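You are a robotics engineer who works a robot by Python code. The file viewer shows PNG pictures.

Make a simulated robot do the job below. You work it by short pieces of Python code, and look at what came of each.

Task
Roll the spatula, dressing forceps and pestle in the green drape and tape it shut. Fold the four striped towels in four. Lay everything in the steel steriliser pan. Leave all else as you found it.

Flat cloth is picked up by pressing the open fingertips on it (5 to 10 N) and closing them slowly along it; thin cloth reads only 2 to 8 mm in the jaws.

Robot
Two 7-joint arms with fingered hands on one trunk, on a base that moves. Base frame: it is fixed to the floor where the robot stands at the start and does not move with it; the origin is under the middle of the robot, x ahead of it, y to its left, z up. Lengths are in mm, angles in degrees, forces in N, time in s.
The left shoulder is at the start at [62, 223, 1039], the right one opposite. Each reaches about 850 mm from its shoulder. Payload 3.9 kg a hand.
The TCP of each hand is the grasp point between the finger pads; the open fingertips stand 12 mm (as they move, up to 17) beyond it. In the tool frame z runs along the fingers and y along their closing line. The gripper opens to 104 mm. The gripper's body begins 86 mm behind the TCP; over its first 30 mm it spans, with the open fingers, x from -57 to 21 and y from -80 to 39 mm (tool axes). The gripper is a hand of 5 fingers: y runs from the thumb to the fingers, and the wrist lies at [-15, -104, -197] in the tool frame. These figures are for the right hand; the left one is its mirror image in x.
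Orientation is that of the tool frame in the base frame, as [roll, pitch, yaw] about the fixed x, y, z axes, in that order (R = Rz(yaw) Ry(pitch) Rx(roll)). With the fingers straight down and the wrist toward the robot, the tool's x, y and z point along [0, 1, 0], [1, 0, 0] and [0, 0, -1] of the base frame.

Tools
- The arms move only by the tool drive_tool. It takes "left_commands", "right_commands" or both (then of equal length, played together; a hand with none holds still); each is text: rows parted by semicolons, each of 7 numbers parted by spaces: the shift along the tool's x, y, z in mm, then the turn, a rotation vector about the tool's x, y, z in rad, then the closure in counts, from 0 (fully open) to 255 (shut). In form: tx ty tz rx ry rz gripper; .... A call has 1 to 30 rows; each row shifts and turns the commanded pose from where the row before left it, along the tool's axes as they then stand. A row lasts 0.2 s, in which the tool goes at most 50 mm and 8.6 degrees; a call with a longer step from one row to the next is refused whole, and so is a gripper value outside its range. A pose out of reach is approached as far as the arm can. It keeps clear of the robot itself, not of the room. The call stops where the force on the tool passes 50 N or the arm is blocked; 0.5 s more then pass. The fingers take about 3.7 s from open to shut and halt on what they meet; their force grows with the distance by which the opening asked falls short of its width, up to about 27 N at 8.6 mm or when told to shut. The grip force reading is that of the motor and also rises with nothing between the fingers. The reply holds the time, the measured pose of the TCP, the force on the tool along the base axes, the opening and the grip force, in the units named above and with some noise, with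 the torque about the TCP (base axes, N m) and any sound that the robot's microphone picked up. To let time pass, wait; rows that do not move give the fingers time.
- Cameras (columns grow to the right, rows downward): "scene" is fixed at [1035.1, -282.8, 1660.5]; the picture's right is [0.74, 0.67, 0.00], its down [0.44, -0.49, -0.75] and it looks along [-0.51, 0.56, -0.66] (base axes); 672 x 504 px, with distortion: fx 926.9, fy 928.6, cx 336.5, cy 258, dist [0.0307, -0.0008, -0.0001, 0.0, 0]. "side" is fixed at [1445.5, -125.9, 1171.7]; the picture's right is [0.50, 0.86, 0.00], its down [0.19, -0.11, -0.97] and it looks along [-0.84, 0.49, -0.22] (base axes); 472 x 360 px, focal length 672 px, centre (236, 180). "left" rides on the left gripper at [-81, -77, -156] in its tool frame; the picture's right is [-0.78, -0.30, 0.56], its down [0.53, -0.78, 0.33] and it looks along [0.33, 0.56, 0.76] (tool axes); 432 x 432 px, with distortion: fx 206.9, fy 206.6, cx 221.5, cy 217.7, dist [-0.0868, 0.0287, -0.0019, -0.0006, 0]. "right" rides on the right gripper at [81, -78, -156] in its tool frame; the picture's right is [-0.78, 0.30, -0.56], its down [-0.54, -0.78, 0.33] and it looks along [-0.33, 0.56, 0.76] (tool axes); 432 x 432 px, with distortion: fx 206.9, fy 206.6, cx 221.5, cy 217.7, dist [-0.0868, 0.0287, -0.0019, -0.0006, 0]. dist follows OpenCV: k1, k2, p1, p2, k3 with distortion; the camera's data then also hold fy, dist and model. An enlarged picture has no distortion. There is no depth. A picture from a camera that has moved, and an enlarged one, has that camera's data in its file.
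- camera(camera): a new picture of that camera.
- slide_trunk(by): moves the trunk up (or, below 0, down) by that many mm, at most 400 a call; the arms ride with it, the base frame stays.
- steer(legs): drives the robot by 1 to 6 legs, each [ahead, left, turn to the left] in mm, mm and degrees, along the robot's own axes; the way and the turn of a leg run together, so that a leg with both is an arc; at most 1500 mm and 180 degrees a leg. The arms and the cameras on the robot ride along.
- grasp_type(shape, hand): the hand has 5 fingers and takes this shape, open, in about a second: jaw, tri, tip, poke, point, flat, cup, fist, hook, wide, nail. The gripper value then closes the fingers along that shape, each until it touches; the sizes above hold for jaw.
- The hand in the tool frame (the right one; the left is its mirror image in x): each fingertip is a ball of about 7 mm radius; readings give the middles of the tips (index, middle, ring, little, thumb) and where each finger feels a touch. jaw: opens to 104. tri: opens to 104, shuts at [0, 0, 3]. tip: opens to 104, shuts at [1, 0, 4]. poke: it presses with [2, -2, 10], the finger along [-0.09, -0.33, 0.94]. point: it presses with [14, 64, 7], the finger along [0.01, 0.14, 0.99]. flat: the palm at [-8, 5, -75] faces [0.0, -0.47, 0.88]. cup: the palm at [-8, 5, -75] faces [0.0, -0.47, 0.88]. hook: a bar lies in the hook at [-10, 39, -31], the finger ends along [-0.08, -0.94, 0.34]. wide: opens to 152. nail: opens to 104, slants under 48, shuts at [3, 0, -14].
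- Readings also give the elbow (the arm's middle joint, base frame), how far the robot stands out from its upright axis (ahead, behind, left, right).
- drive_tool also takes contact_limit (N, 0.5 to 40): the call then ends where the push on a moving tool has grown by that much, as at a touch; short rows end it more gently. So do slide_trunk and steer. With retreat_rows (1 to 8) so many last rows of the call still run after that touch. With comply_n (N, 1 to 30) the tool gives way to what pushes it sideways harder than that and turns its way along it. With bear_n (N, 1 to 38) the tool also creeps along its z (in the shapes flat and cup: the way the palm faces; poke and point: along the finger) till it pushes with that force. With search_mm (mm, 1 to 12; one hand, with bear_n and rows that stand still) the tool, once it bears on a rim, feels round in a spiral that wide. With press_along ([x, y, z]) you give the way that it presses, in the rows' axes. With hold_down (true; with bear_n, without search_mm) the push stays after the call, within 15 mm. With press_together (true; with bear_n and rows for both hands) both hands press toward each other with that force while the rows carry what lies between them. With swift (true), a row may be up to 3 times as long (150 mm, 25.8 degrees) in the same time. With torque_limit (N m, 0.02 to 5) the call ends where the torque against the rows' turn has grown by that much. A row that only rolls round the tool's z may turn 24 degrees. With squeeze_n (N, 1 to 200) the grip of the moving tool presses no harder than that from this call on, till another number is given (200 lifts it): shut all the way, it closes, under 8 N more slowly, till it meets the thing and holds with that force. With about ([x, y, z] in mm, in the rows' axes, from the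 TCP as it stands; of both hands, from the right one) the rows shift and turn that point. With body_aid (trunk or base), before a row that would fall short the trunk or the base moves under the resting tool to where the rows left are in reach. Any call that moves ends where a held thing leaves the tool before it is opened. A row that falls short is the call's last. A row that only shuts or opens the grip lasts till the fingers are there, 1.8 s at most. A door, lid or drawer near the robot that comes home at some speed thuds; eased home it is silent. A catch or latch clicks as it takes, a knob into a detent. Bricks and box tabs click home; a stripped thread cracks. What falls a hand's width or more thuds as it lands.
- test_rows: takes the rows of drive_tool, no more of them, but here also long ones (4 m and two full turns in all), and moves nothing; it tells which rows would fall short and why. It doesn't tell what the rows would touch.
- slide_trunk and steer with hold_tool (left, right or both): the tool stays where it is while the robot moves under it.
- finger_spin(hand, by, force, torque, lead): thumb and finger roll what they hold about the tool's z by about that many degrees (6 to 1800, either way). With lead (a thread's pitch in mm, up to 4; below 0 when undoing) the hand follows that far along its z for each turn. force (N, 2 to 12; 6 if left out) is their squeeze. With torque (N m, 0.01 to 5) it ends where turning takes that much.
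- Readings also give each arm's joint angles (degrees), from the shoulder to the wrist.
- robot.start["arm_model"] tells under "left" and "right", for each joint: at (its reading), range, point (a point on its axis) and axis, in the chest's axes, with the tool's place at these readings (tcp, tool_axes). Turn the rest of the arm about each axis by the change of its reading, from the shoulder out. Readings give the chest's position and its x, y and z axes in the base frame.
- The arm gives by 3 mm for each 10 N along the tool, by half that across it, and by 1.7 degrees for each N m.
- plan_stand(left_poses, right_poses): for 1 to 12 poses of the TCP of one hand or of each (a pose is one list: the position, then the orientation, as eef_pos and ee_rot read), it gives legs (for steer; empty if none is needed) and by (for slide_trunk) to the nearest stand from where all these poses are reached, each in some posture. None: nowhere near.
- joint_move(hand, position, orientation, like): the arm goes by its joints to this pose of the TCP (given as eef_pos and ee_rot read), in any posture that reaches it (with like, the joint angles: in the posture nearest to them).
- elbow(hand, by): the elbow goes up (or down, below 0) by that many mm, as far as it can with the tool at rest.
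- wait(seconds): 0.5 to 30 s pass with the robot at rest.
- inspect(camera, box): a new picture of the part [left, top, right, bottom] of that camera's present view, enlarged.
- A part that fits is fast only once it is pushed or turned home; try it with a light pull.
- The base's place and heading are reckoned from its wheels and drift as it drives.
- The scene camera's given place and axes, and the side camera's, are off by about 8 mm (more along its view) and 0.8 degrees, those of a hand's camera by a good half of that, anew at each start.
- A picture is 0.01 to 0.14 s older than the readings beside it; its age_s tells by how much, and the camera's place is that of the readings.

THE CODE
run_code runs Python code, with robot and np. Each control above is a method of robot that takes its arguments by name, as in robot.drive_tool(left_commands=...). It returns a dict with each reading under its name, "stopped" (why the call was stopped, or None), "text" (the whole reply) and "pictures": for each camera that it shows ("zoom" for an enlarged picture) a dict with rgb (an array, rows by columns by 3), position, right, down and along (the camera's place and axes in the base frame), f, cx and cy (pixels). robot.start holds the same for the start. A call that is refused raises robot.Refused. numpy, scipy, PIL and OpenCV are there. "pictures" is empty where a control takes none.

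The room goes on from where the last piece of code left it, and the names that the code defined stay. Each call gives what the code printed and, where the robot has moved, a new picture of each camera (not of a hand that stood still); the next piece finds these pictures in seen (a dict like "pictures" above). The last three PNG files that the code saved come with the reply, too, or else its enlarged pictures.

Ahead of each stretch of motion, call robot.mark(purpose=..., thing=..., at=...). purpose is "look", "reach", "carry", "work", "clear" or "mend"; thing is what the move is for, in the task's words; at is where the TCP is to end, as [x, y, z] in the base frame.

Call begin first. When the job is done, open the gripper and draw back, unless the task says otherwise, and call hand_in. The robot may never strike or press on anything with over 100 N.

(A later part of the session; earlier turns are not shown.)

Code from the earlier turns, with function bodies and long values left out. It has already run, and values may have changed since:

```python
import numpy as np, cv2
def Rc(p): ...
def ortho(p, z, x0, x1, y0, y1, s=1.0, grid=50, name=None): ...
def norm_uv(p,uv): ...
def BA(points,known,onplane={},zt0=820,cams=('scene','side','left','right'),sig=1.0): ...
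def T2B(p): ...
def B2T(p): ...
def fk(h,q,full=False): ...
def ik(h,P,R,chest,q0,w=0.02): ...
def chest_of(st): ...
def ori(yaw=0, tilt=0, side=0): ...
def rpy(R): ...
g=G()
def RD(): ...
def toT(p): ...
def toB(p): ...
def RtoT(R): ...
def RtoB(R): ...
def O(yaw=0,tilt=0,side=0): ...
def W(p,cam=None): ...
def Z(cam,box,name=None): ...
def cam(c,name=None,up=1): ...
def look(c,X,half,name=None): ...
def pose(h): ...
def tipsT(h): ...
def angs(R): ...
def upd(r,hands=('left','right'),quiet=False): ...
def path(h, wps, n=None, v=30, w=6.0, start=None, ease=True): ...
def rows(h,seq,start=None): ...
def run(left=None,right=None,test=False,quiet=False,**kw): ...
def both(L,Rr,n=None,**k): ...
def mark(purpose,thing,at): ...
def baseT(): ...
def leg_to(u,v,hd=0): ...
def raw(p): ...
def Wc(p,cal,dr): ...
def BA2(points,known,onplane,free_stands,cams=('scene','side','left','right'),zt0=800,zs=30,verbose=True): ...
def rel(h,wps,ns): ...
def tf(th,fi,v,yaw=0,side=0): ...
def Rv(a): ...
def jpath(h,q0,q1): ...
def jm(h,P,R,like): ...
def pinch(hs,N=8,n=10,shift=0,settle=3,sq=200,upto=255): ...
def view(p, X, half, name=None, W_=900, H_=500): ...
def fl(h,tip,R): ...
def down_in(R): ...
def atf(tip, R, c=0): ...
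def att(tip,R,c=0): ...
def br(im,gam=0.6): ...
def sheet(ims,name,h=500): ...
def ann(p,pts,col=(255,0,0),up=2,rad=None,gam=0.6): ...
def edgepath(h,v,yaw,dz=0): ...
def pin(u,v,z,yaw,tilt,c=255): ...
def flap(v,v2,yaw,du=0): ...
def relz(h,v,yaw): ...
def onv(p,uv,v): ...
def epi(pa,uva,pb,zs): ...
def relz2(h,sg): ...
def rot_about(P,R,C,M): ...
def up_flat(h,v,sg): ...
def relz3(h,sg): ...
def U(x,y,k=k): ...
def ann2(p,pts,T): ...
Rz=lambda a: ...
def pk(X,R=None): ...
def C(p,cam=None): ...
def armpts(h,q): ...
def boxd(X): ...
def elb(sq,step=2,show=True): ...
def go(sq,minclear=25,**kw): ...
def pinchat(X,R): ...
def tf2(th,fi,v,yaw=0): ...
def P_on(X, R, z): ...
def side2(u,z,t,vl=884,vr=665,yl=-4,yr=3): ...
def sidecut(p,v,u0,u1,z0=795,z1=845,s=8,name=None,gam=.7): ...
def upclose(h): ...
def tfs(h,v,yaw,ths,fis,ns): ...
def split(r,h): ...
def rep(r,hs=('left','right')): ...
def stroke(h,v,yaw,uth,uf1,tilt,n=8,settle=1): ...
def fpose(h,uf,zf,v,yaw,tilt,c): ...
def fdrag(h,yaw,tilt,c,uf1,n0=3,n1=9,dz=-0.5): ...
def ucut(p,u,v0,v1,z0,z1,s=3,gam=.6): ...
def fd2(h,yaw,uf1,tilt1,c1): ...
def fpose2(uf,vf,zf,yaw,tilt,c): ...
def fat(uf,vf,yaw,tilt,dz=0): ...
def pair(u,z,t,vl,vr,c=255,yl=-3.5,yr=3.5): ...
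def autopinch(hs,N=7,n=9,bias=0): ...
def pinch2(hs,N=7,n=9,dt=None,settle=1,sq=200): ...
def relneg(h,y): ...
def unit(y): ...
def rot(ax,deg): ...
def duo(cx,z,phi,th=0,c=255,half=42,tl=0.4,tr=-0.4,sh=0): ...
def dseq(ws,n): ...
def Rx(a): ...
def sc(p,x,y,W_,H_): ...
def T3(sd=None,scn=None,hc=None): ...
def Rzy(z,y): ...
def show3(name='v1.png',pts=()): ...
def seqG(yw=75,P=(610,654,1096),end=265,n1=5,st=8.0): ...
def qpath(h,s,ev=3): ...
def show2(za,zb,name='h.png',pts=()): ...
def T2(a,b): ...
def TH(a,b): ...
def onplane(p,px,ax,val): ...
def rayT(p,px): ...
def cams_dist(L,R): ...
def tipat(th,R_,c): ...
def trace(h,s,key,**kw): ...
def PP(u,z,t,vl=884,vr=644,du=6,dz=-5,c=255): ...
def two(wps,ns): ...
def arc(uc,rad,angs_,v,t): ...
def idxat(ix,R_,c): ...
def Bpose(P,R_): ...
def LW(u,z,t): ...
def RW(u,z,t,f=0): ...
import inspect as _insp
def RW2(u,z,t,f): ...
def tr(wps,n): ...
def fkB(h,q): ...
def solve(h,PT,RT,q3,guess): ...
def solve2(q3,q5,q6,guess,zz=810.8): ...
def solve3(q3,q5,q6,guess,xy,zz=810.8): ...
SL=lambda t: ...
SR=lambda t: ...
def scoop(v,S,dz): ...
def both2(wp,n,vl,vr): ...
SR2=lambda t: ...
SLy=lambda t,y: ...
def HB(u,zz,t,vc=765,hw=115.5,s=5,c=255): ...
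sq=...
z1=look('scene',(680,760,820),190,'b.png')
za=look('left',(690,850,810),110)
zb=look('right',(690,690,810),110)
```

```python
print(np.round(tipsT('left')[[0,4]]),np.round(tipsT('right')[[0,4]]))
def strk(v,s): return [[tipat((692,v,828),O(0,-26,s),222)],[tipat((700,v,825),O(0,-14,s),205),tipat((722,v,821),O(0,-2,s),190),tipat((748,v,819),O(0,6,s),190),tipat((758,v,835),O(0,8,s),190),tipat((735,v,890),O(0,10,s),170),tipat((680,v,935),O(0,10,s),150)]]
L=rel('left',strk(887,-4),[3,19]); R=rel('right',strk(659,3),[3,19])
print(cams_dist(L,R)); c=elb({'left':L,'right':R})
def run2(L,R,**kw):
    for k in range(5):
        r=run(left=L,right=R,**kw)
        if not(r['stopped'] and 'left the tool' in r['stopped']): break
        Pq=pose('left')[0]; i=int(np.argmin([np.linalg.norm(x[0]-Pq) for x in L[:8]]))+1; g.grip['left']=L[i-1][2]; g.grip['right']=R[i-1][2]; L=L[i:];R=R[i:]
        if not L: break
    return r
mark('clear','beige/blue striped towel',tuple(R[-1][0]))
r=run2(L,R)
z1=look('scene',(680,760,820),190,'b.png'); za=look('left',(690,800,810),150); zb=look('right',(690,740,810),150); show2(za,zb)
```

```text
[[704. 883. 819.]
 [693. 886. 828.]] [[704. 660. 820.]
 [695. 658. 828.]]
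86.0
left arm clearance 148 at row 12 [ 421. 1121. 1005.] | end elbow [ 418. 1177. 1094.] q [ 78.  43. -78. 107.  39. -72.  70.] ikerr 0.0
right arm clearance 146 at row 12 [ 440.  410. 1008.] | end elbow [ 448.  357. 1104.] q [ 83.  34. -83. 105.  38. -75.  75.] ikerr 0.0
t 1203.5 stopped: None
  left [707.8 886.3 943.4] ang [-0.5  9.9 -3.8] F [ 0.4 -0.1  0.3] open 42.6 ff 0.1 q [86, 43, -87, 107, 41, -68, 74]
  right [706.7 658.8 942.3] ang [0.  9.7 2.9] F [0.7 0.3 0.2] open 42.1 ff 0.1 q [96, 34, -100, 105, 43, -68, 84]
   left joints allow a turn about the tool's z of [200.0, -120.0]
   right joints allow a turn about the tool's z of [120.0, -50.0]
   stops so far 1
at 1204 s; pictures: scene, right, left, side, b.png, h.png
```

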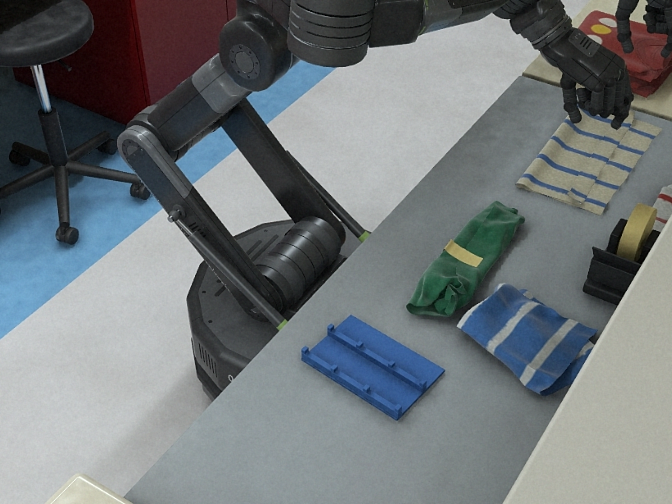

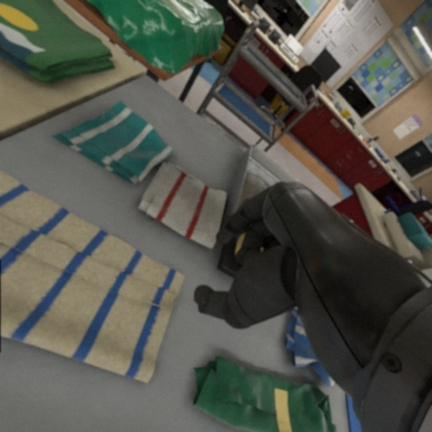

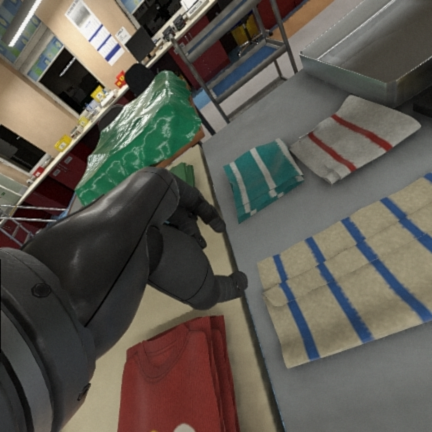

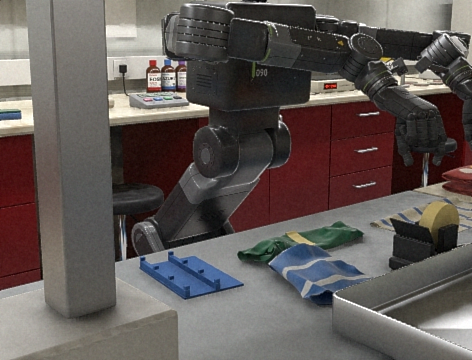

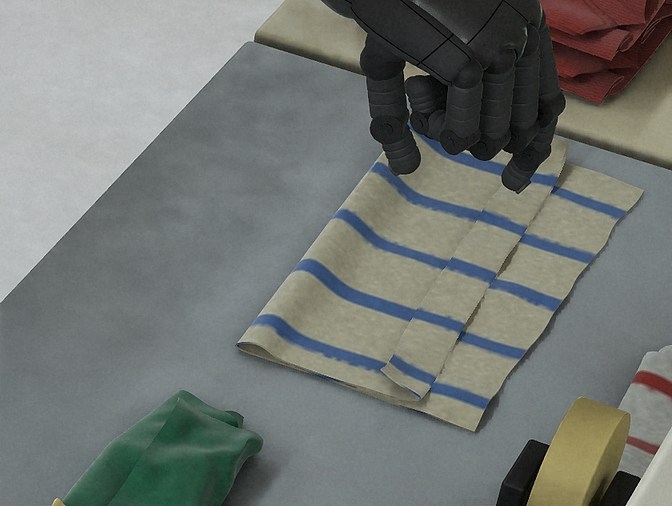

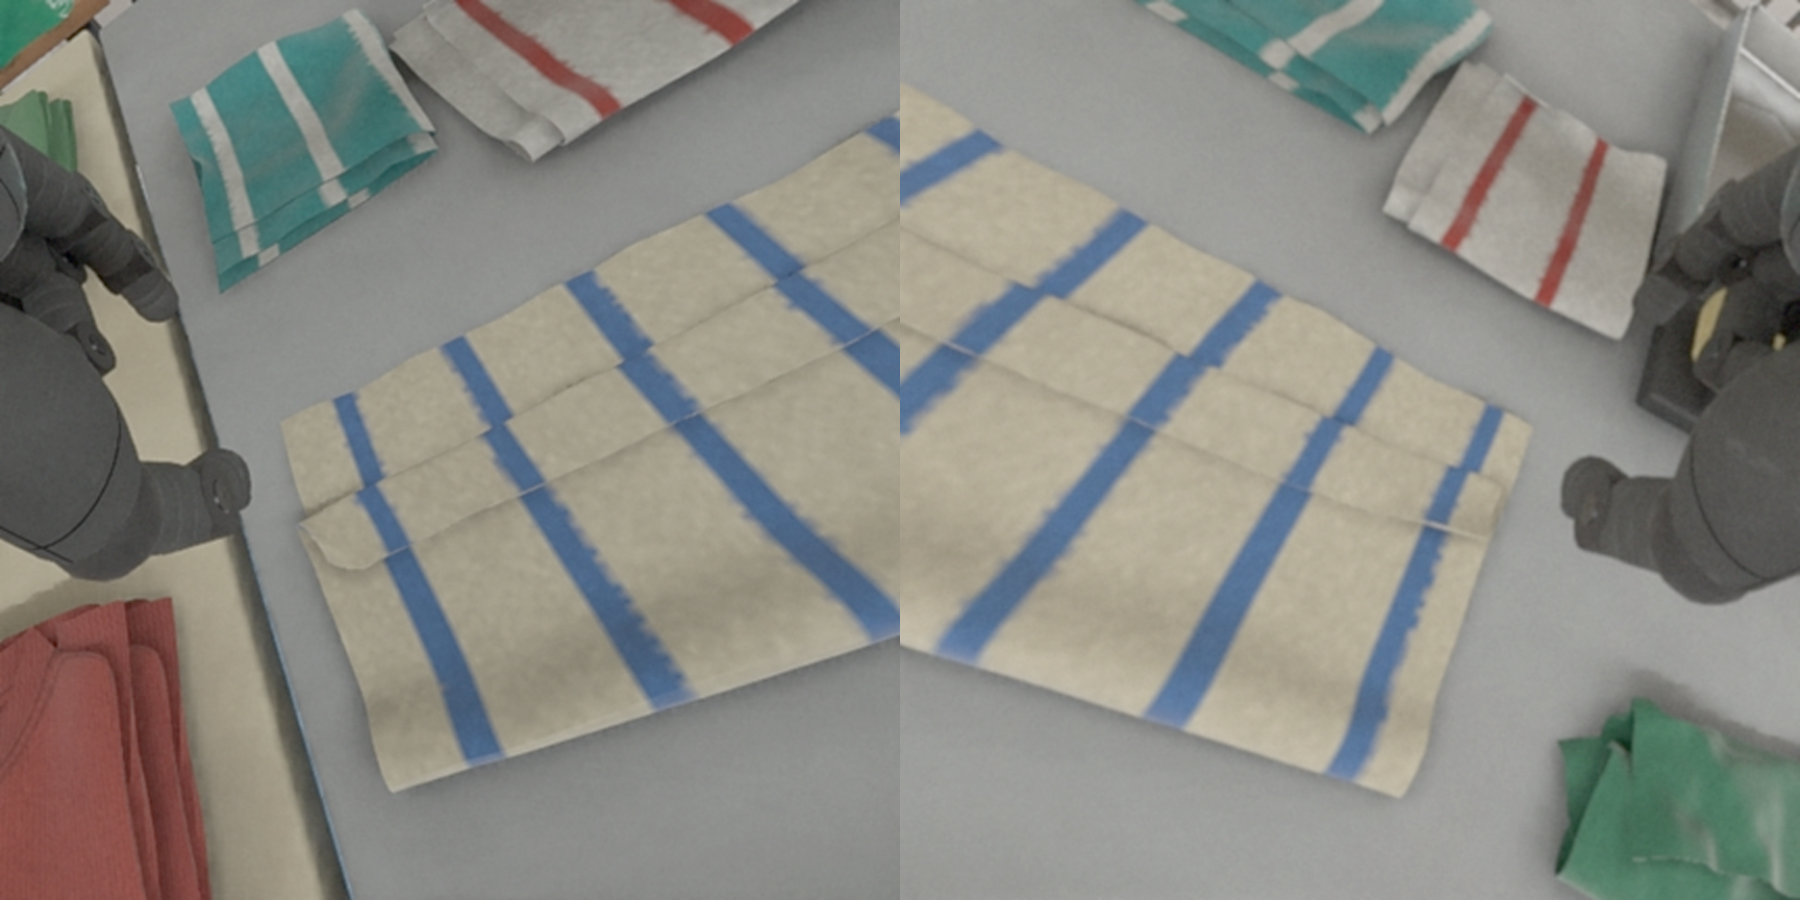

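```python
z1=look('scene',(690,655,810),45,'a.png'); za=look('left',(690,885,810),45); zb=look('right',(690,660,810),45); show2(za,zb); z2=look('side',(690,700,812),70,'c.png')
```

```text
at 1204 s; pictures: a.png, h.png, c.png
```

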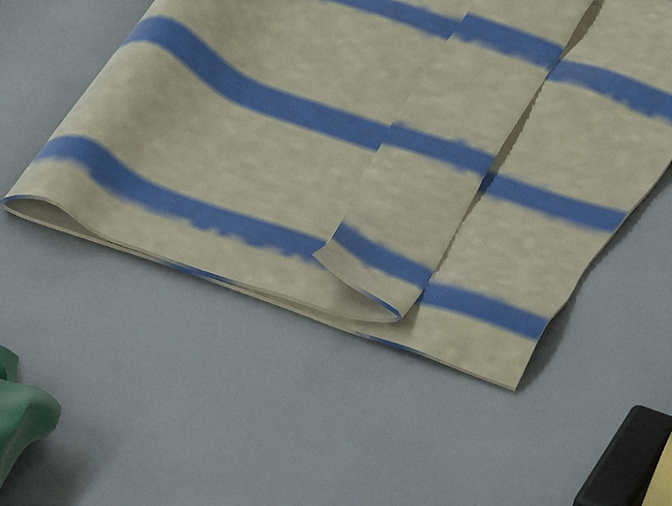

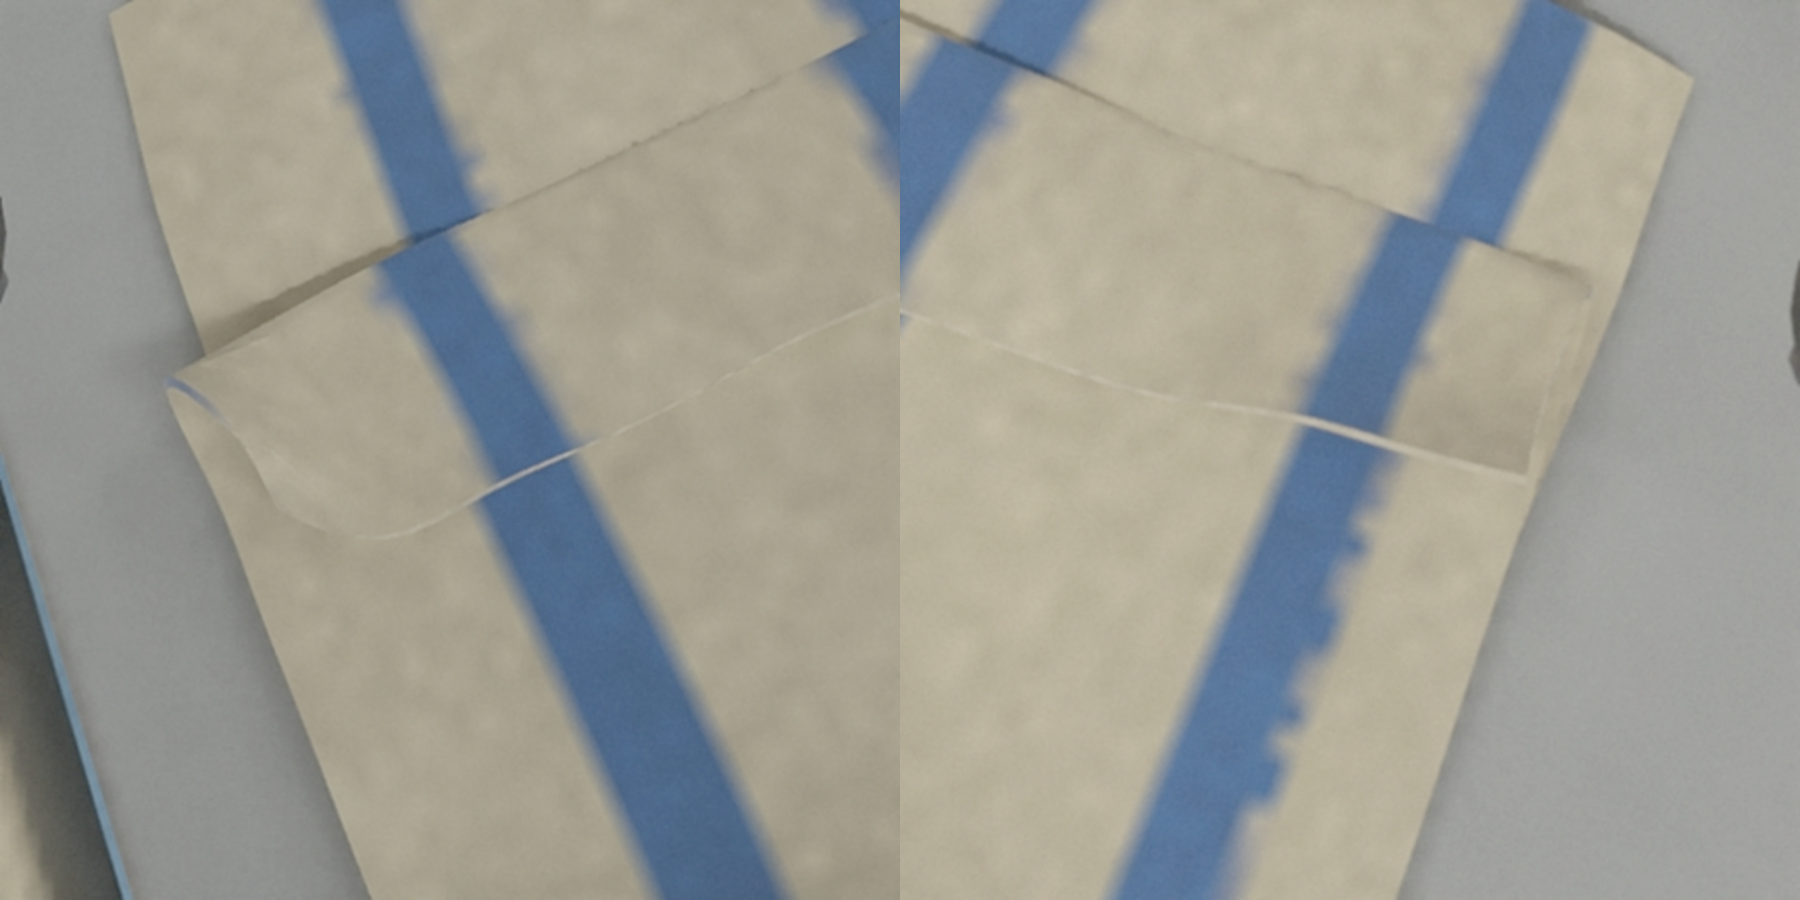

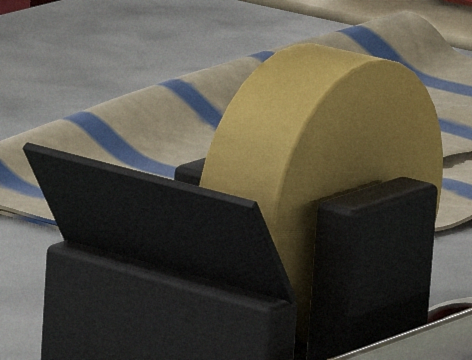

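```python
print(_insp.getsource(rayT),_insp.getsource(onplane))
def tri2(obs):
    A=np.zeros((3,3)); b=np.zeros(3); rs=[]
    for p_,xy in obs:
        o_,d_=rayT(p_,xy); d_=d_/np.linalg.norm(d_); M=np.eye(3)-np.outer(d_,d_); A+=M; b+=M@o_; rs.append((o_,M))
    X=np.linalg.solve(A,b); return np.round(X,1),[round(float(np.linalg.norm(M@(X-o_))),1) for o_,M in rs]
for nm,a_,b_ in (('flap corner',(313,255),(628,475)),('ridge end',(400,318),(690,290)),('bottom corner',(515,390),(792,76)),('flap stripe',(336,230),(448,432)),('bottom stripe',(542,328),(660,10))):
    print(nm,tri2([(z1,a_),(zb,sc(zb,b_[0],b_[1],900,900))]))
```

```text
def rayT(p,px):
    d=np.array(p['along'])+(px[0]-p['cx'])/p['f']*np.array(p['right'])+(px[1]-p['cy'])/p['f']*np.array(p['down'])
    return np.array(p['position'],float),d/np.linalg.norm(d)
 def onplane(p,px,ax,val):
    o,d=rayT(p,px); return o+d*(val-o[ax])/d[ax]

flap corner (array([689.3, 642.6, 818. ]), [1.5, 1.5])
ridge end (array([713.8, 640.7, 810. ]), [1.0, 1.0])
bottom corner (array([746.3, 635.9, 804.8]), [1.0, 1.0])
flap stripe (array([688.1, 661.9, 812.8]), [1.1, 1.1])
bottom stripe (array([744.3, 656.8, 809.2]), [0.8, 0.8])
at 1204 s; pictures: none, as the robot has not moved
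```

```python
RR=O(25,35,5)
L=rel('left',[[((670,860,905),O(-45,4,0),110),((644,824,855),O(-86,0,0),70),((642,820,822),O(-90,0,0),70)]],[14])
R=rel('right',[[tipat((655,650,880),O(15,25,5),130),tipat((655,648,830),RR,120),tipat((668,648,816),RR,120)]],[14])
print(cams_dist(L,R))
mark('mend','beige/blue striped towel',tuple(R[-1][0]))
r=go({'left':L,'right':R},minclear=10)
if r:
    r=run(left=rel('left',[((642,820,814),O(-90,0,0),70)]*2,[2,3]),bear_n=5,hold_down=True); rep(r)
z1=look('scene',(690,660,815),70,'a.png'); za=look('left',(690,660,812),60); zb=look('right',(690,660,812),50); show2(za,zb)
```

```text
90.0
left arm clearance 159 at row 13 [ 426. 1121. 1018.] | end elbow [ 426. 1121. 1018.] q [ 63.  31. -67.  80.  92. -67. -52.] ikerr 0.0
right arm clearance 83 at row 13 [450. 478. 930.] | end elbow [302. 345. 914.] q [ 29.  36. -45. 104.  13. -29.  36.] ikerr 0.0
t 1207.4 stopped: None
  left [643.1 820.1 822.3] ang [-89.8   0.1   0. ] F [0.4 0.1 0.5] open 73.6 ff 0.0 q [77, 33, -88, 80, 107, -55, -53]
  right [692.6 658.2 838.1] ang [25.2 35.   4.8] F [0.9 1.1 1.1] open 53.9 ff 0.0 q [68, 46, -98, 104, -22, -32, 103]
   left joints allow a turn about the tool's z of [120.0, -210.0]
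   right joints allow a turn about the tool's z of [150.0, -300.0]
   stops so far 1
t 1208.7 stopped: None
  left [641.8 820.1 812.8] ang [-89.8   0.2   0.1] F [-0.1  0.8  5.7] open 73.5 ff 0.1 q [76, 33, -88, 80, 107, -54, -54]
   left_mean force [0.16, 0.7, 7.19]
   left_still pressing with 5
   right_mean force [0.5, 1.13, 0.95]
   left joints allow a turn about the tool's z of [120.0, -210.0]
   stops so far 1
left [[642.0, 776.2, 809.2], [651.1, 824.7, 859.8], [666.5, 827.7, 868.6], [641.6, 866.3, 810.0]] Nt,Nf [2.6 4.6] [0.02, 0.04, -0.01] [-0.2, 0.8, 5.7] c 70
right [[719.8, 672.3, 854.7], [671.9, 634.3, 874.7], [672.5, 616.8, 877.9], [668.0, 646.9, 815.9]] Nt,Nf [ 6.5 -5.6] [-0.16, 0.11, -0.08] [0.5, 1.1, 0.8] c 120
at 1209 s; pictures: scene, right, left, side, a.png, h.png
```

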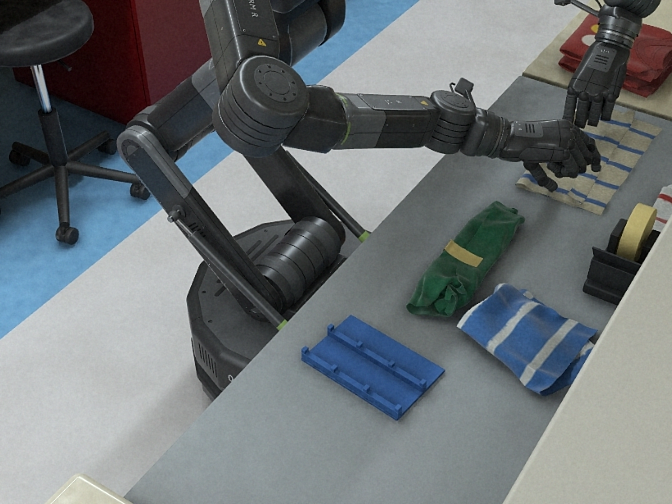

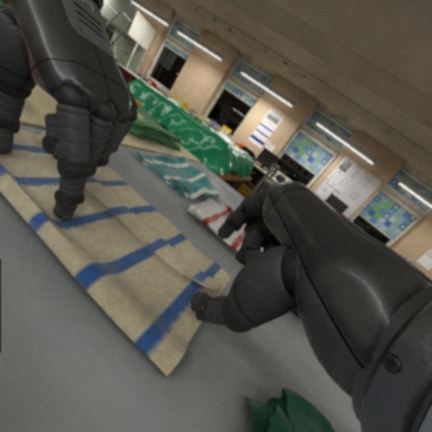

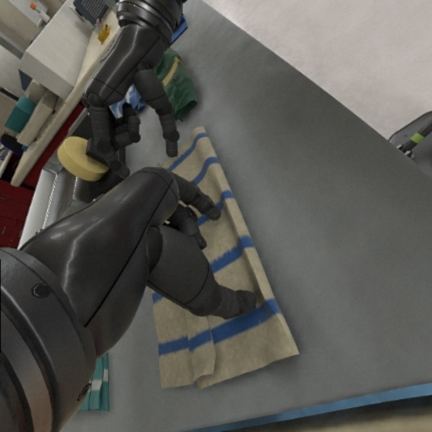

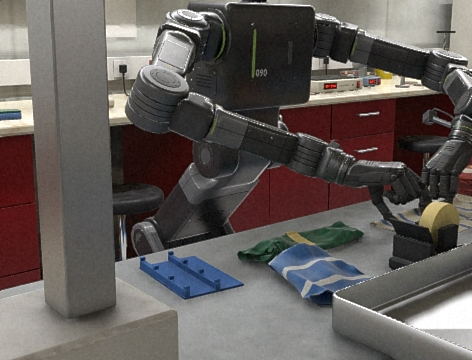

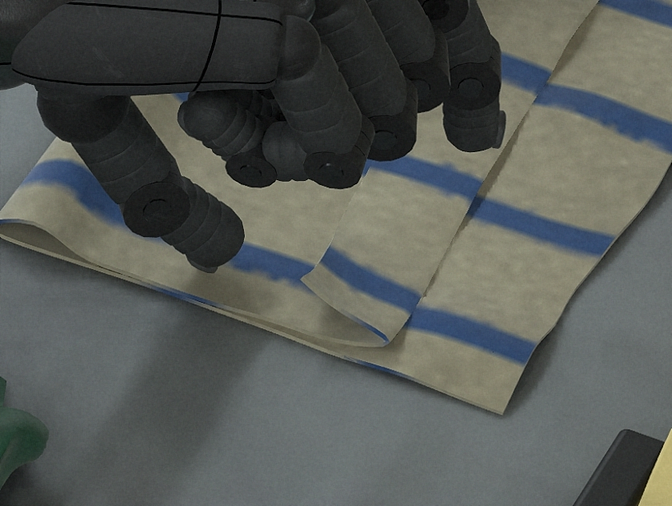

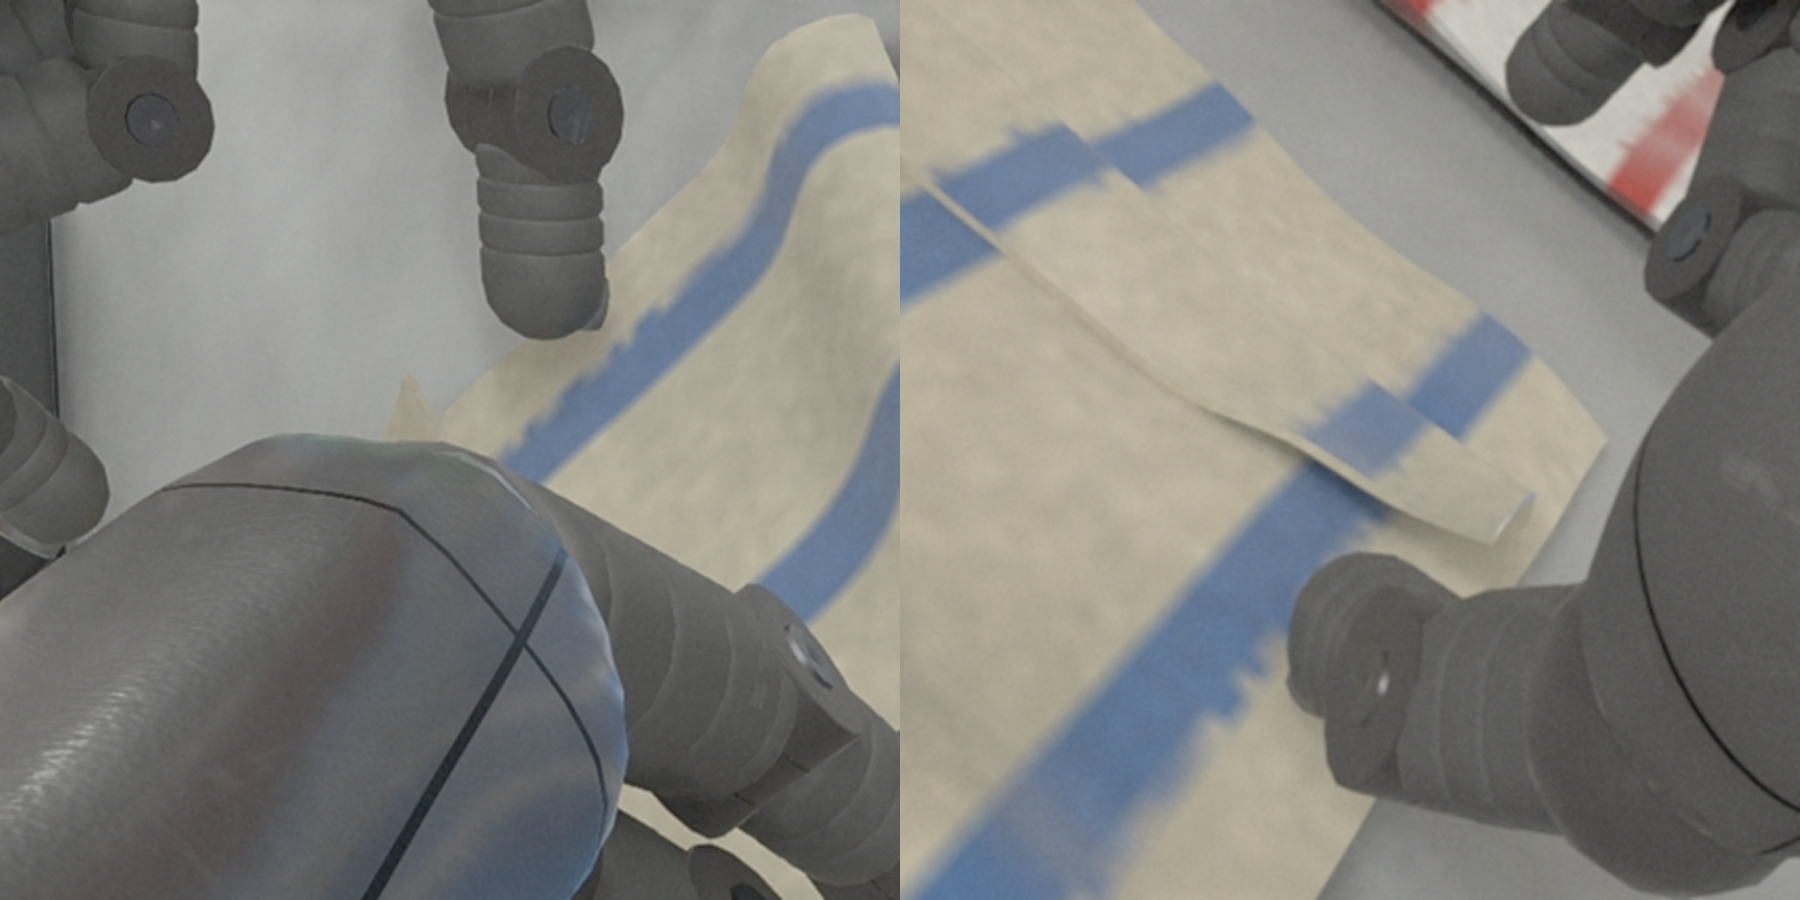

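```python
R=rel('right',[[tipat((675,647,812.5),RR,120),tipat((686,647,812.3),RR,120)],[tipat((694,648,816),RR,120),tipat((703,651,821),O(27,32,5),120),tipat((714,657,820),O(30,28,5),120)]],[6,8])
r=run(right=R); rep(r)
z1=look('scene',(700,680,815),80,'a.png'); za=look('left',(700,700,812),80); zb=look('right',(700,690,812),60); show2(za,zb)
```

```text
t 1211.8 stopped: None
  right [739.5 671.6 839.1] ang [30.  28.4  5.1] F [0.6 0.8 0.8] open 54.0 ff 0.0 q [80, 39, -106, 92, -6, -20, 98]
   left_still pressing with 5
   right joints allow a turn about the tool's z of [200.0, -310.0]
   stops so far 1
left [[642.7, 788.6, 809.7], [651.2, 823.3, 863.4], [667.3, 826.7, 870.1], [642.5, 855.7, 810.7]] Nt,Nf [3.  1.8] [0.07, 0.08, -0.05] [0.3, 0.0, 4.8] c 70
right [[766.9, 688.7, 852.1], [724.9, 647.9, 878.7], [727.4, 630.7, 882.6], [713.9, 656.9, 820.2]] Nt,Nf [ 5.3 -4.5] [-0.15, 0.1, -0.05] [0.5, 0.9, 0.8] c 120
at 1212 s; pictures: scene, right, left, side, a.png, h.png
```

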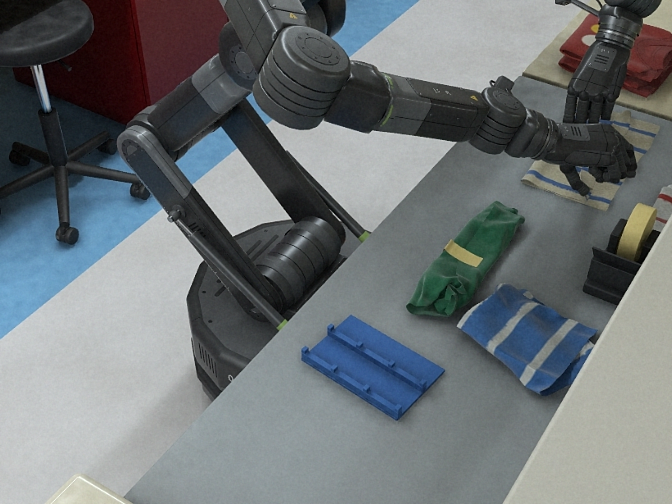

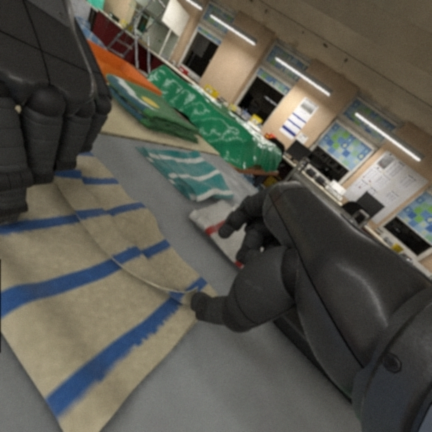

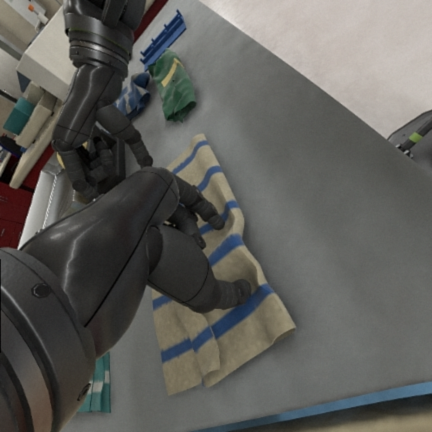

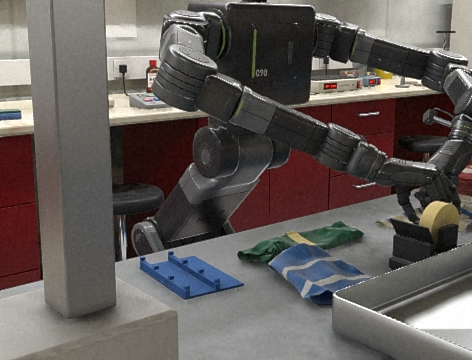

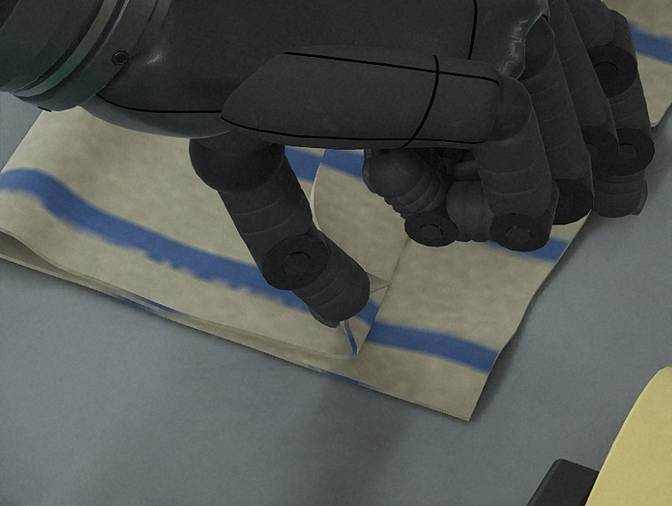

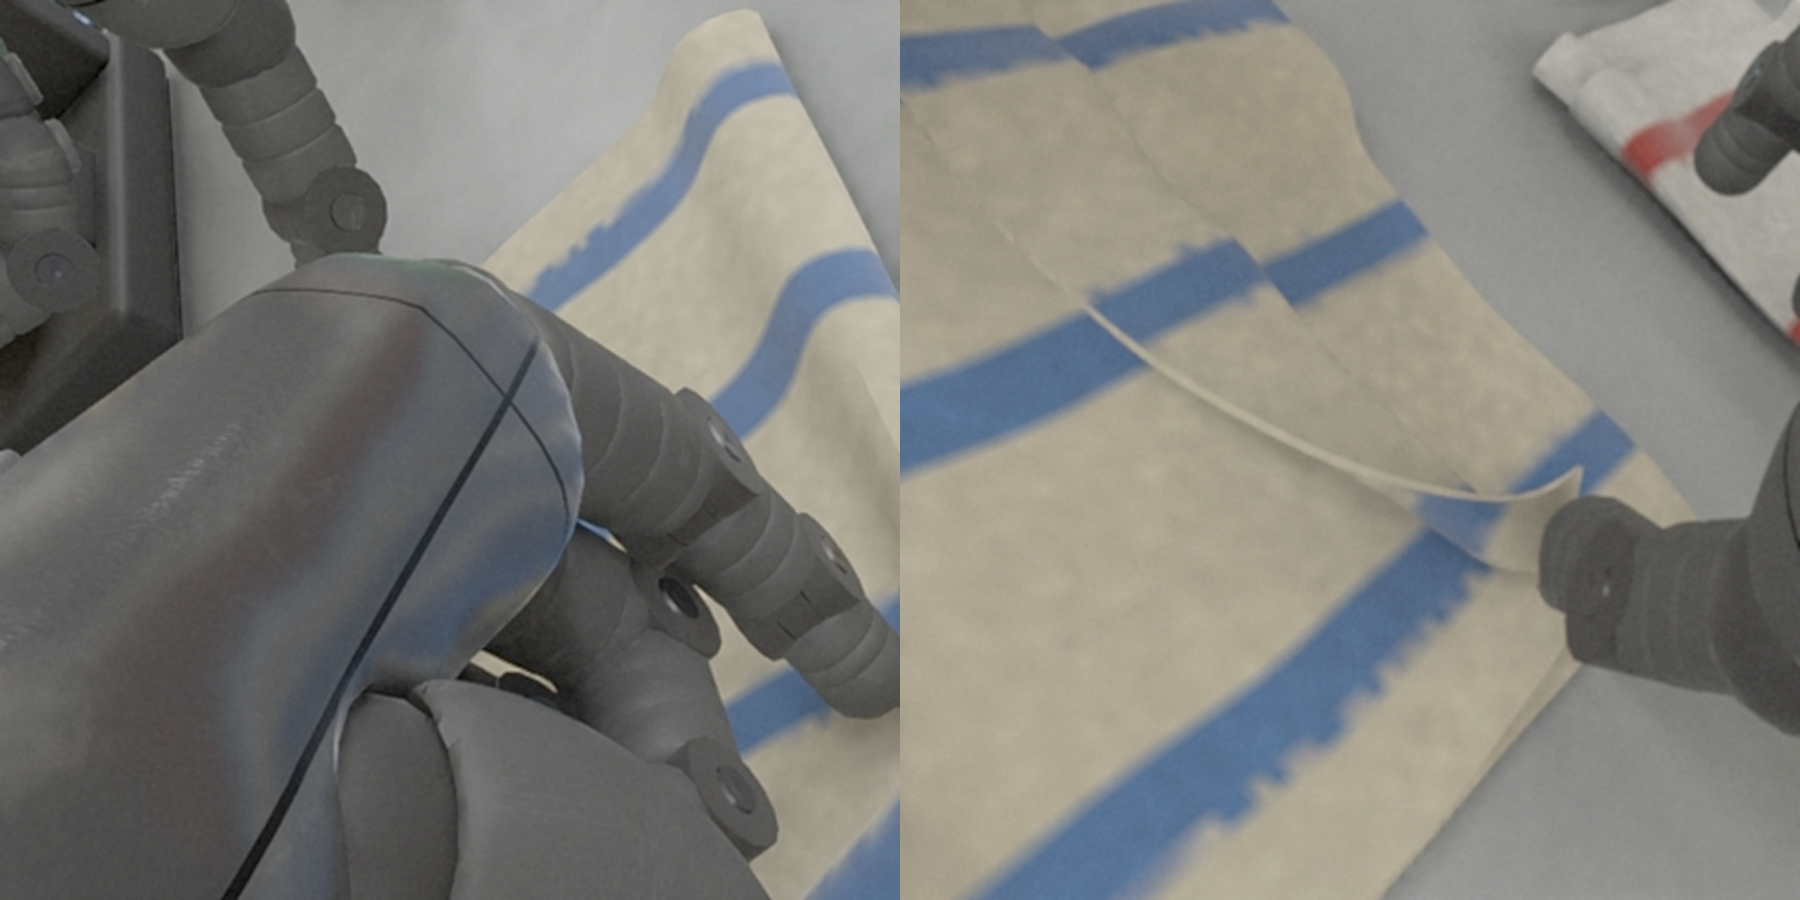

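```python
for xy in ((620,575),(520,450),(345,250),(145,35)): print(np.round(onplane(zb,sc(zb,xy[0],xy[1],900,900),2,809),1))
print(g.st['left_gripper_opening'] if 'left_gripper_opening' in g.st else [k for k in g.st if 'left' in k])
pl=cam('left'); ortho(pl,806,560,800,620,940,s=2.6,grid=50,name='a.png'); pr=cam('right'); ortho(pr,807,560,800,620,940,s=2.6,grid=50,name='b.png')
```

```text
[706.1 660.8 809. ]
[707.3 683.9 809. ]
[707.2 725.2 809. ]
[705.4 774.7 809. ]
['left_eef_pos', 'left_ee_rot', 'left_wrist_force', 'left_moment', 'left_opening', 'left_finger_force', 'left_shape', 'left_fingertips', 'left_joint angles', 'left_elbow', 'trunk travel left (down, up)', "left joints allow a turn about the tool's z of", 'left_mean force', 'left_touch', 'stopped in row 9 (left hand)', 'left hand out of reach, approached as far as the arm can', 'stopped in row 3 (left hand)', 'stopped in row 1 (left hand)', 'stopped in row 16 (left hand)', 'left_still pressing with']
at 1212 s; pictures: a.png, b.png
```

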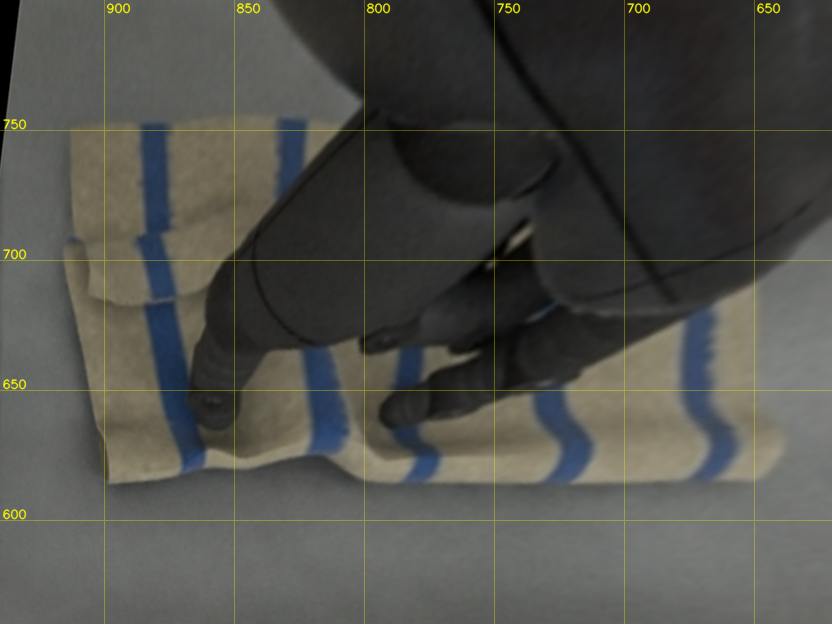

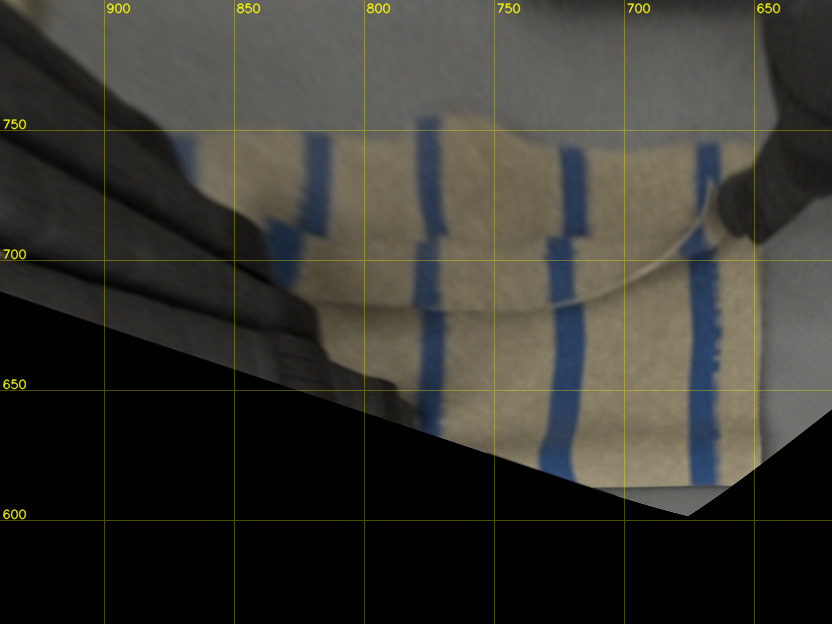

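```python
R=rel('right',[[tipat((704,661,817),O(32,30,5),130),tipat((699,673,815),O(36,30,5),140),tipat((708,686,815),O(42,30,5),150),tipat((719,698,816),O(48,30,5),160)],[tipat((720,735,816),O(54,30,5),165),tipat((720,772,816),O(58,30,5),165)]],[10,10])
L=rel('left',[((642,821,813.3),O(-90,0,12),66),((642,821,813.3),O(-90,0,12),66)],[6,14])
print(cams_dist(L,R))
mark('mend','beige/blue striped towel',tuple(R[-1][0]))
r=go({'left':L,'right':R},minclear=10)
if r: rep(r)
z1=look('scene',(700,740,815),150,'a.png'); za=look('left',(700,780,812),130); zb=look('right',(710,760,812),90); show2(za,zb)
```

```text
165.0
left arm clearance 150 at row 8 [ 403. 1141. 1002.] | end elbow [ 403. 1141. 1002.] q [ 58.  35. -65.  91.  80. -59. -50.] ikerr 0.0
right arm clearance 90 at row 12 [467. 459. 939.] | end elbow [407. 444. 943.] q [ 49.  17. -50.  70.  85. -37. -42.] ikerr 0.0
t 1216.2 stopped: None
  left [640.4 821.1 813.2] ang [-90.    0.3  12.1] F [-0.1  0.1  5.3] open 36.1 ff 0.8 q [75, 38, -90, 91, 93, -43, -48]
  right [731.5 789.3 831.9] ang [57.8 29.9  5.1] F [0.6 0.8 1.2] open 38.4 ff 0.1 q [78, 24, -103, 70, -11, 11, 94]
   left joints allow a turn about the tool's z of [150.0, -140.0]
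   right joints allow a turn about the tool's z of [180.0, -60.0]
   stops so far 1
left [[640.7, 798.1, 810.0], [637.6, 825.8, 862.5], [653.0, 828.5, 873.6], [640.8, 846.1, 811.8]] Nt,Nf [0.9 4.4] [-0.03, 0.07, -0.05] [-0.1, 0.1, 5.3] c 66
right [[744.1, 809.3, 840.2], [728.6, 759.3, 869.7], [738.8, 746.7, 873.7], [720.1, 771.9, 816.4]] Nt,Nf [ 11.7 -10.5] [-0.22, 0.06, 0.02] [0.5, 0.9, 1.2] c 165
at 1216 s; pictures: scene, right, left, side, a.png, h.png
```

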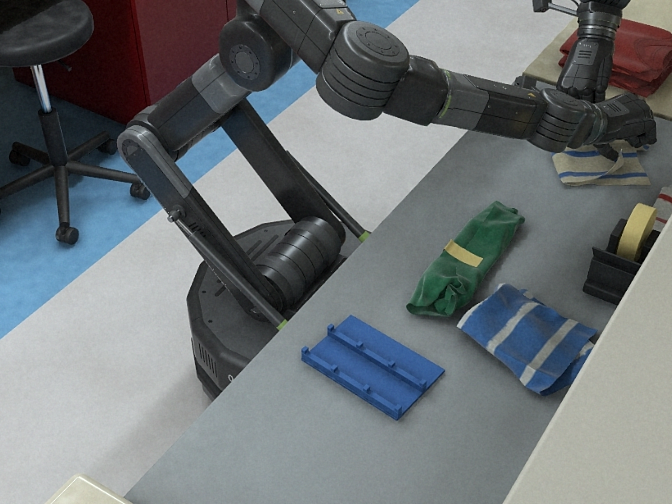

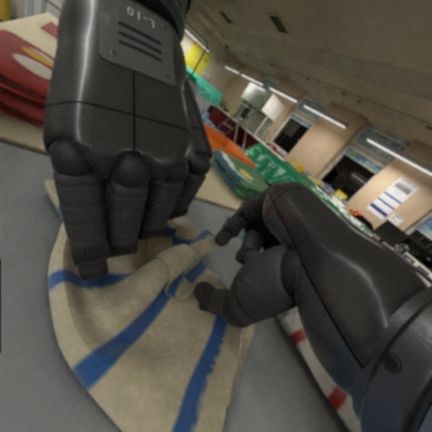

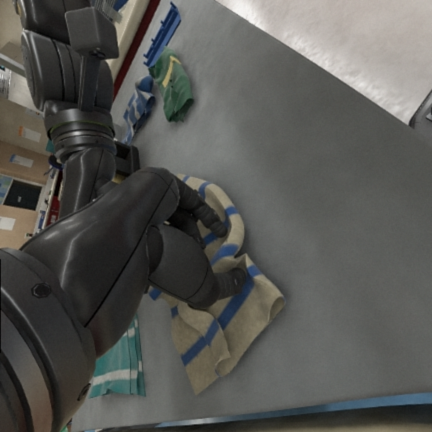

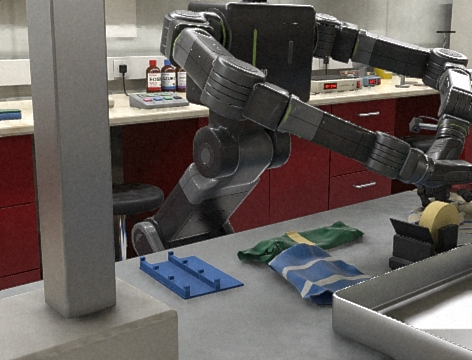

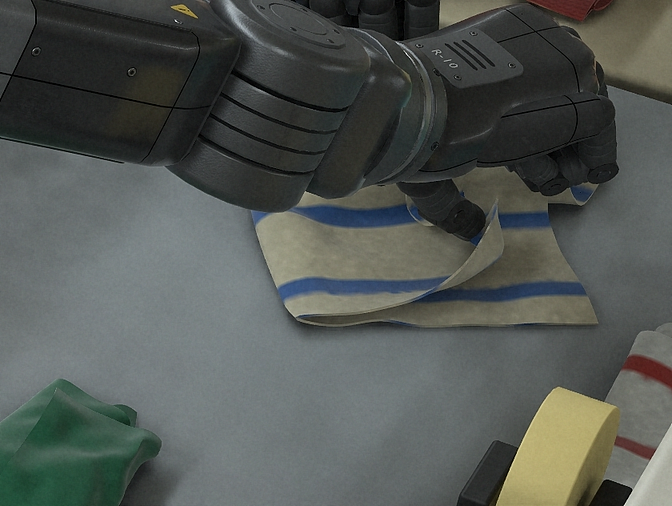

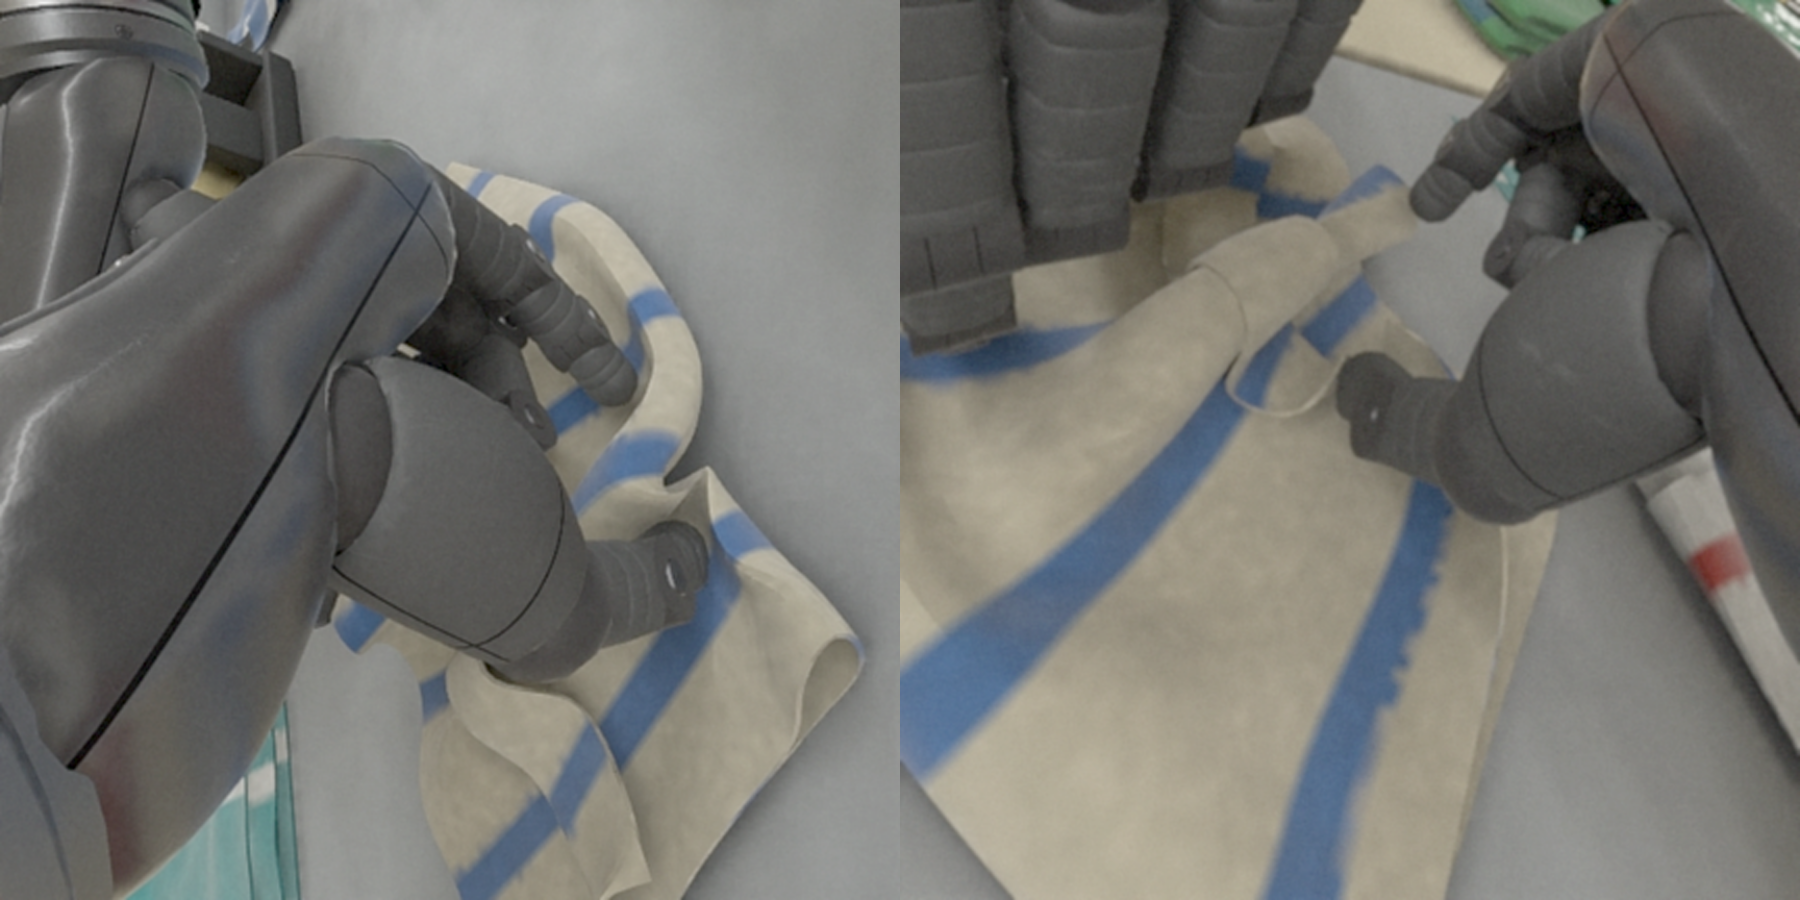

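```python
z1=look('scene',(728,770,822),45,'a.png'); z2=look('side',(728,770,825),60,'b.png'); zb=look('right',(725,780,822),45); za=look('left',(700,885,815),60); show2(za,zb)
```

```text
at 1216 s; pictures: a.png, b.png, h.png
```

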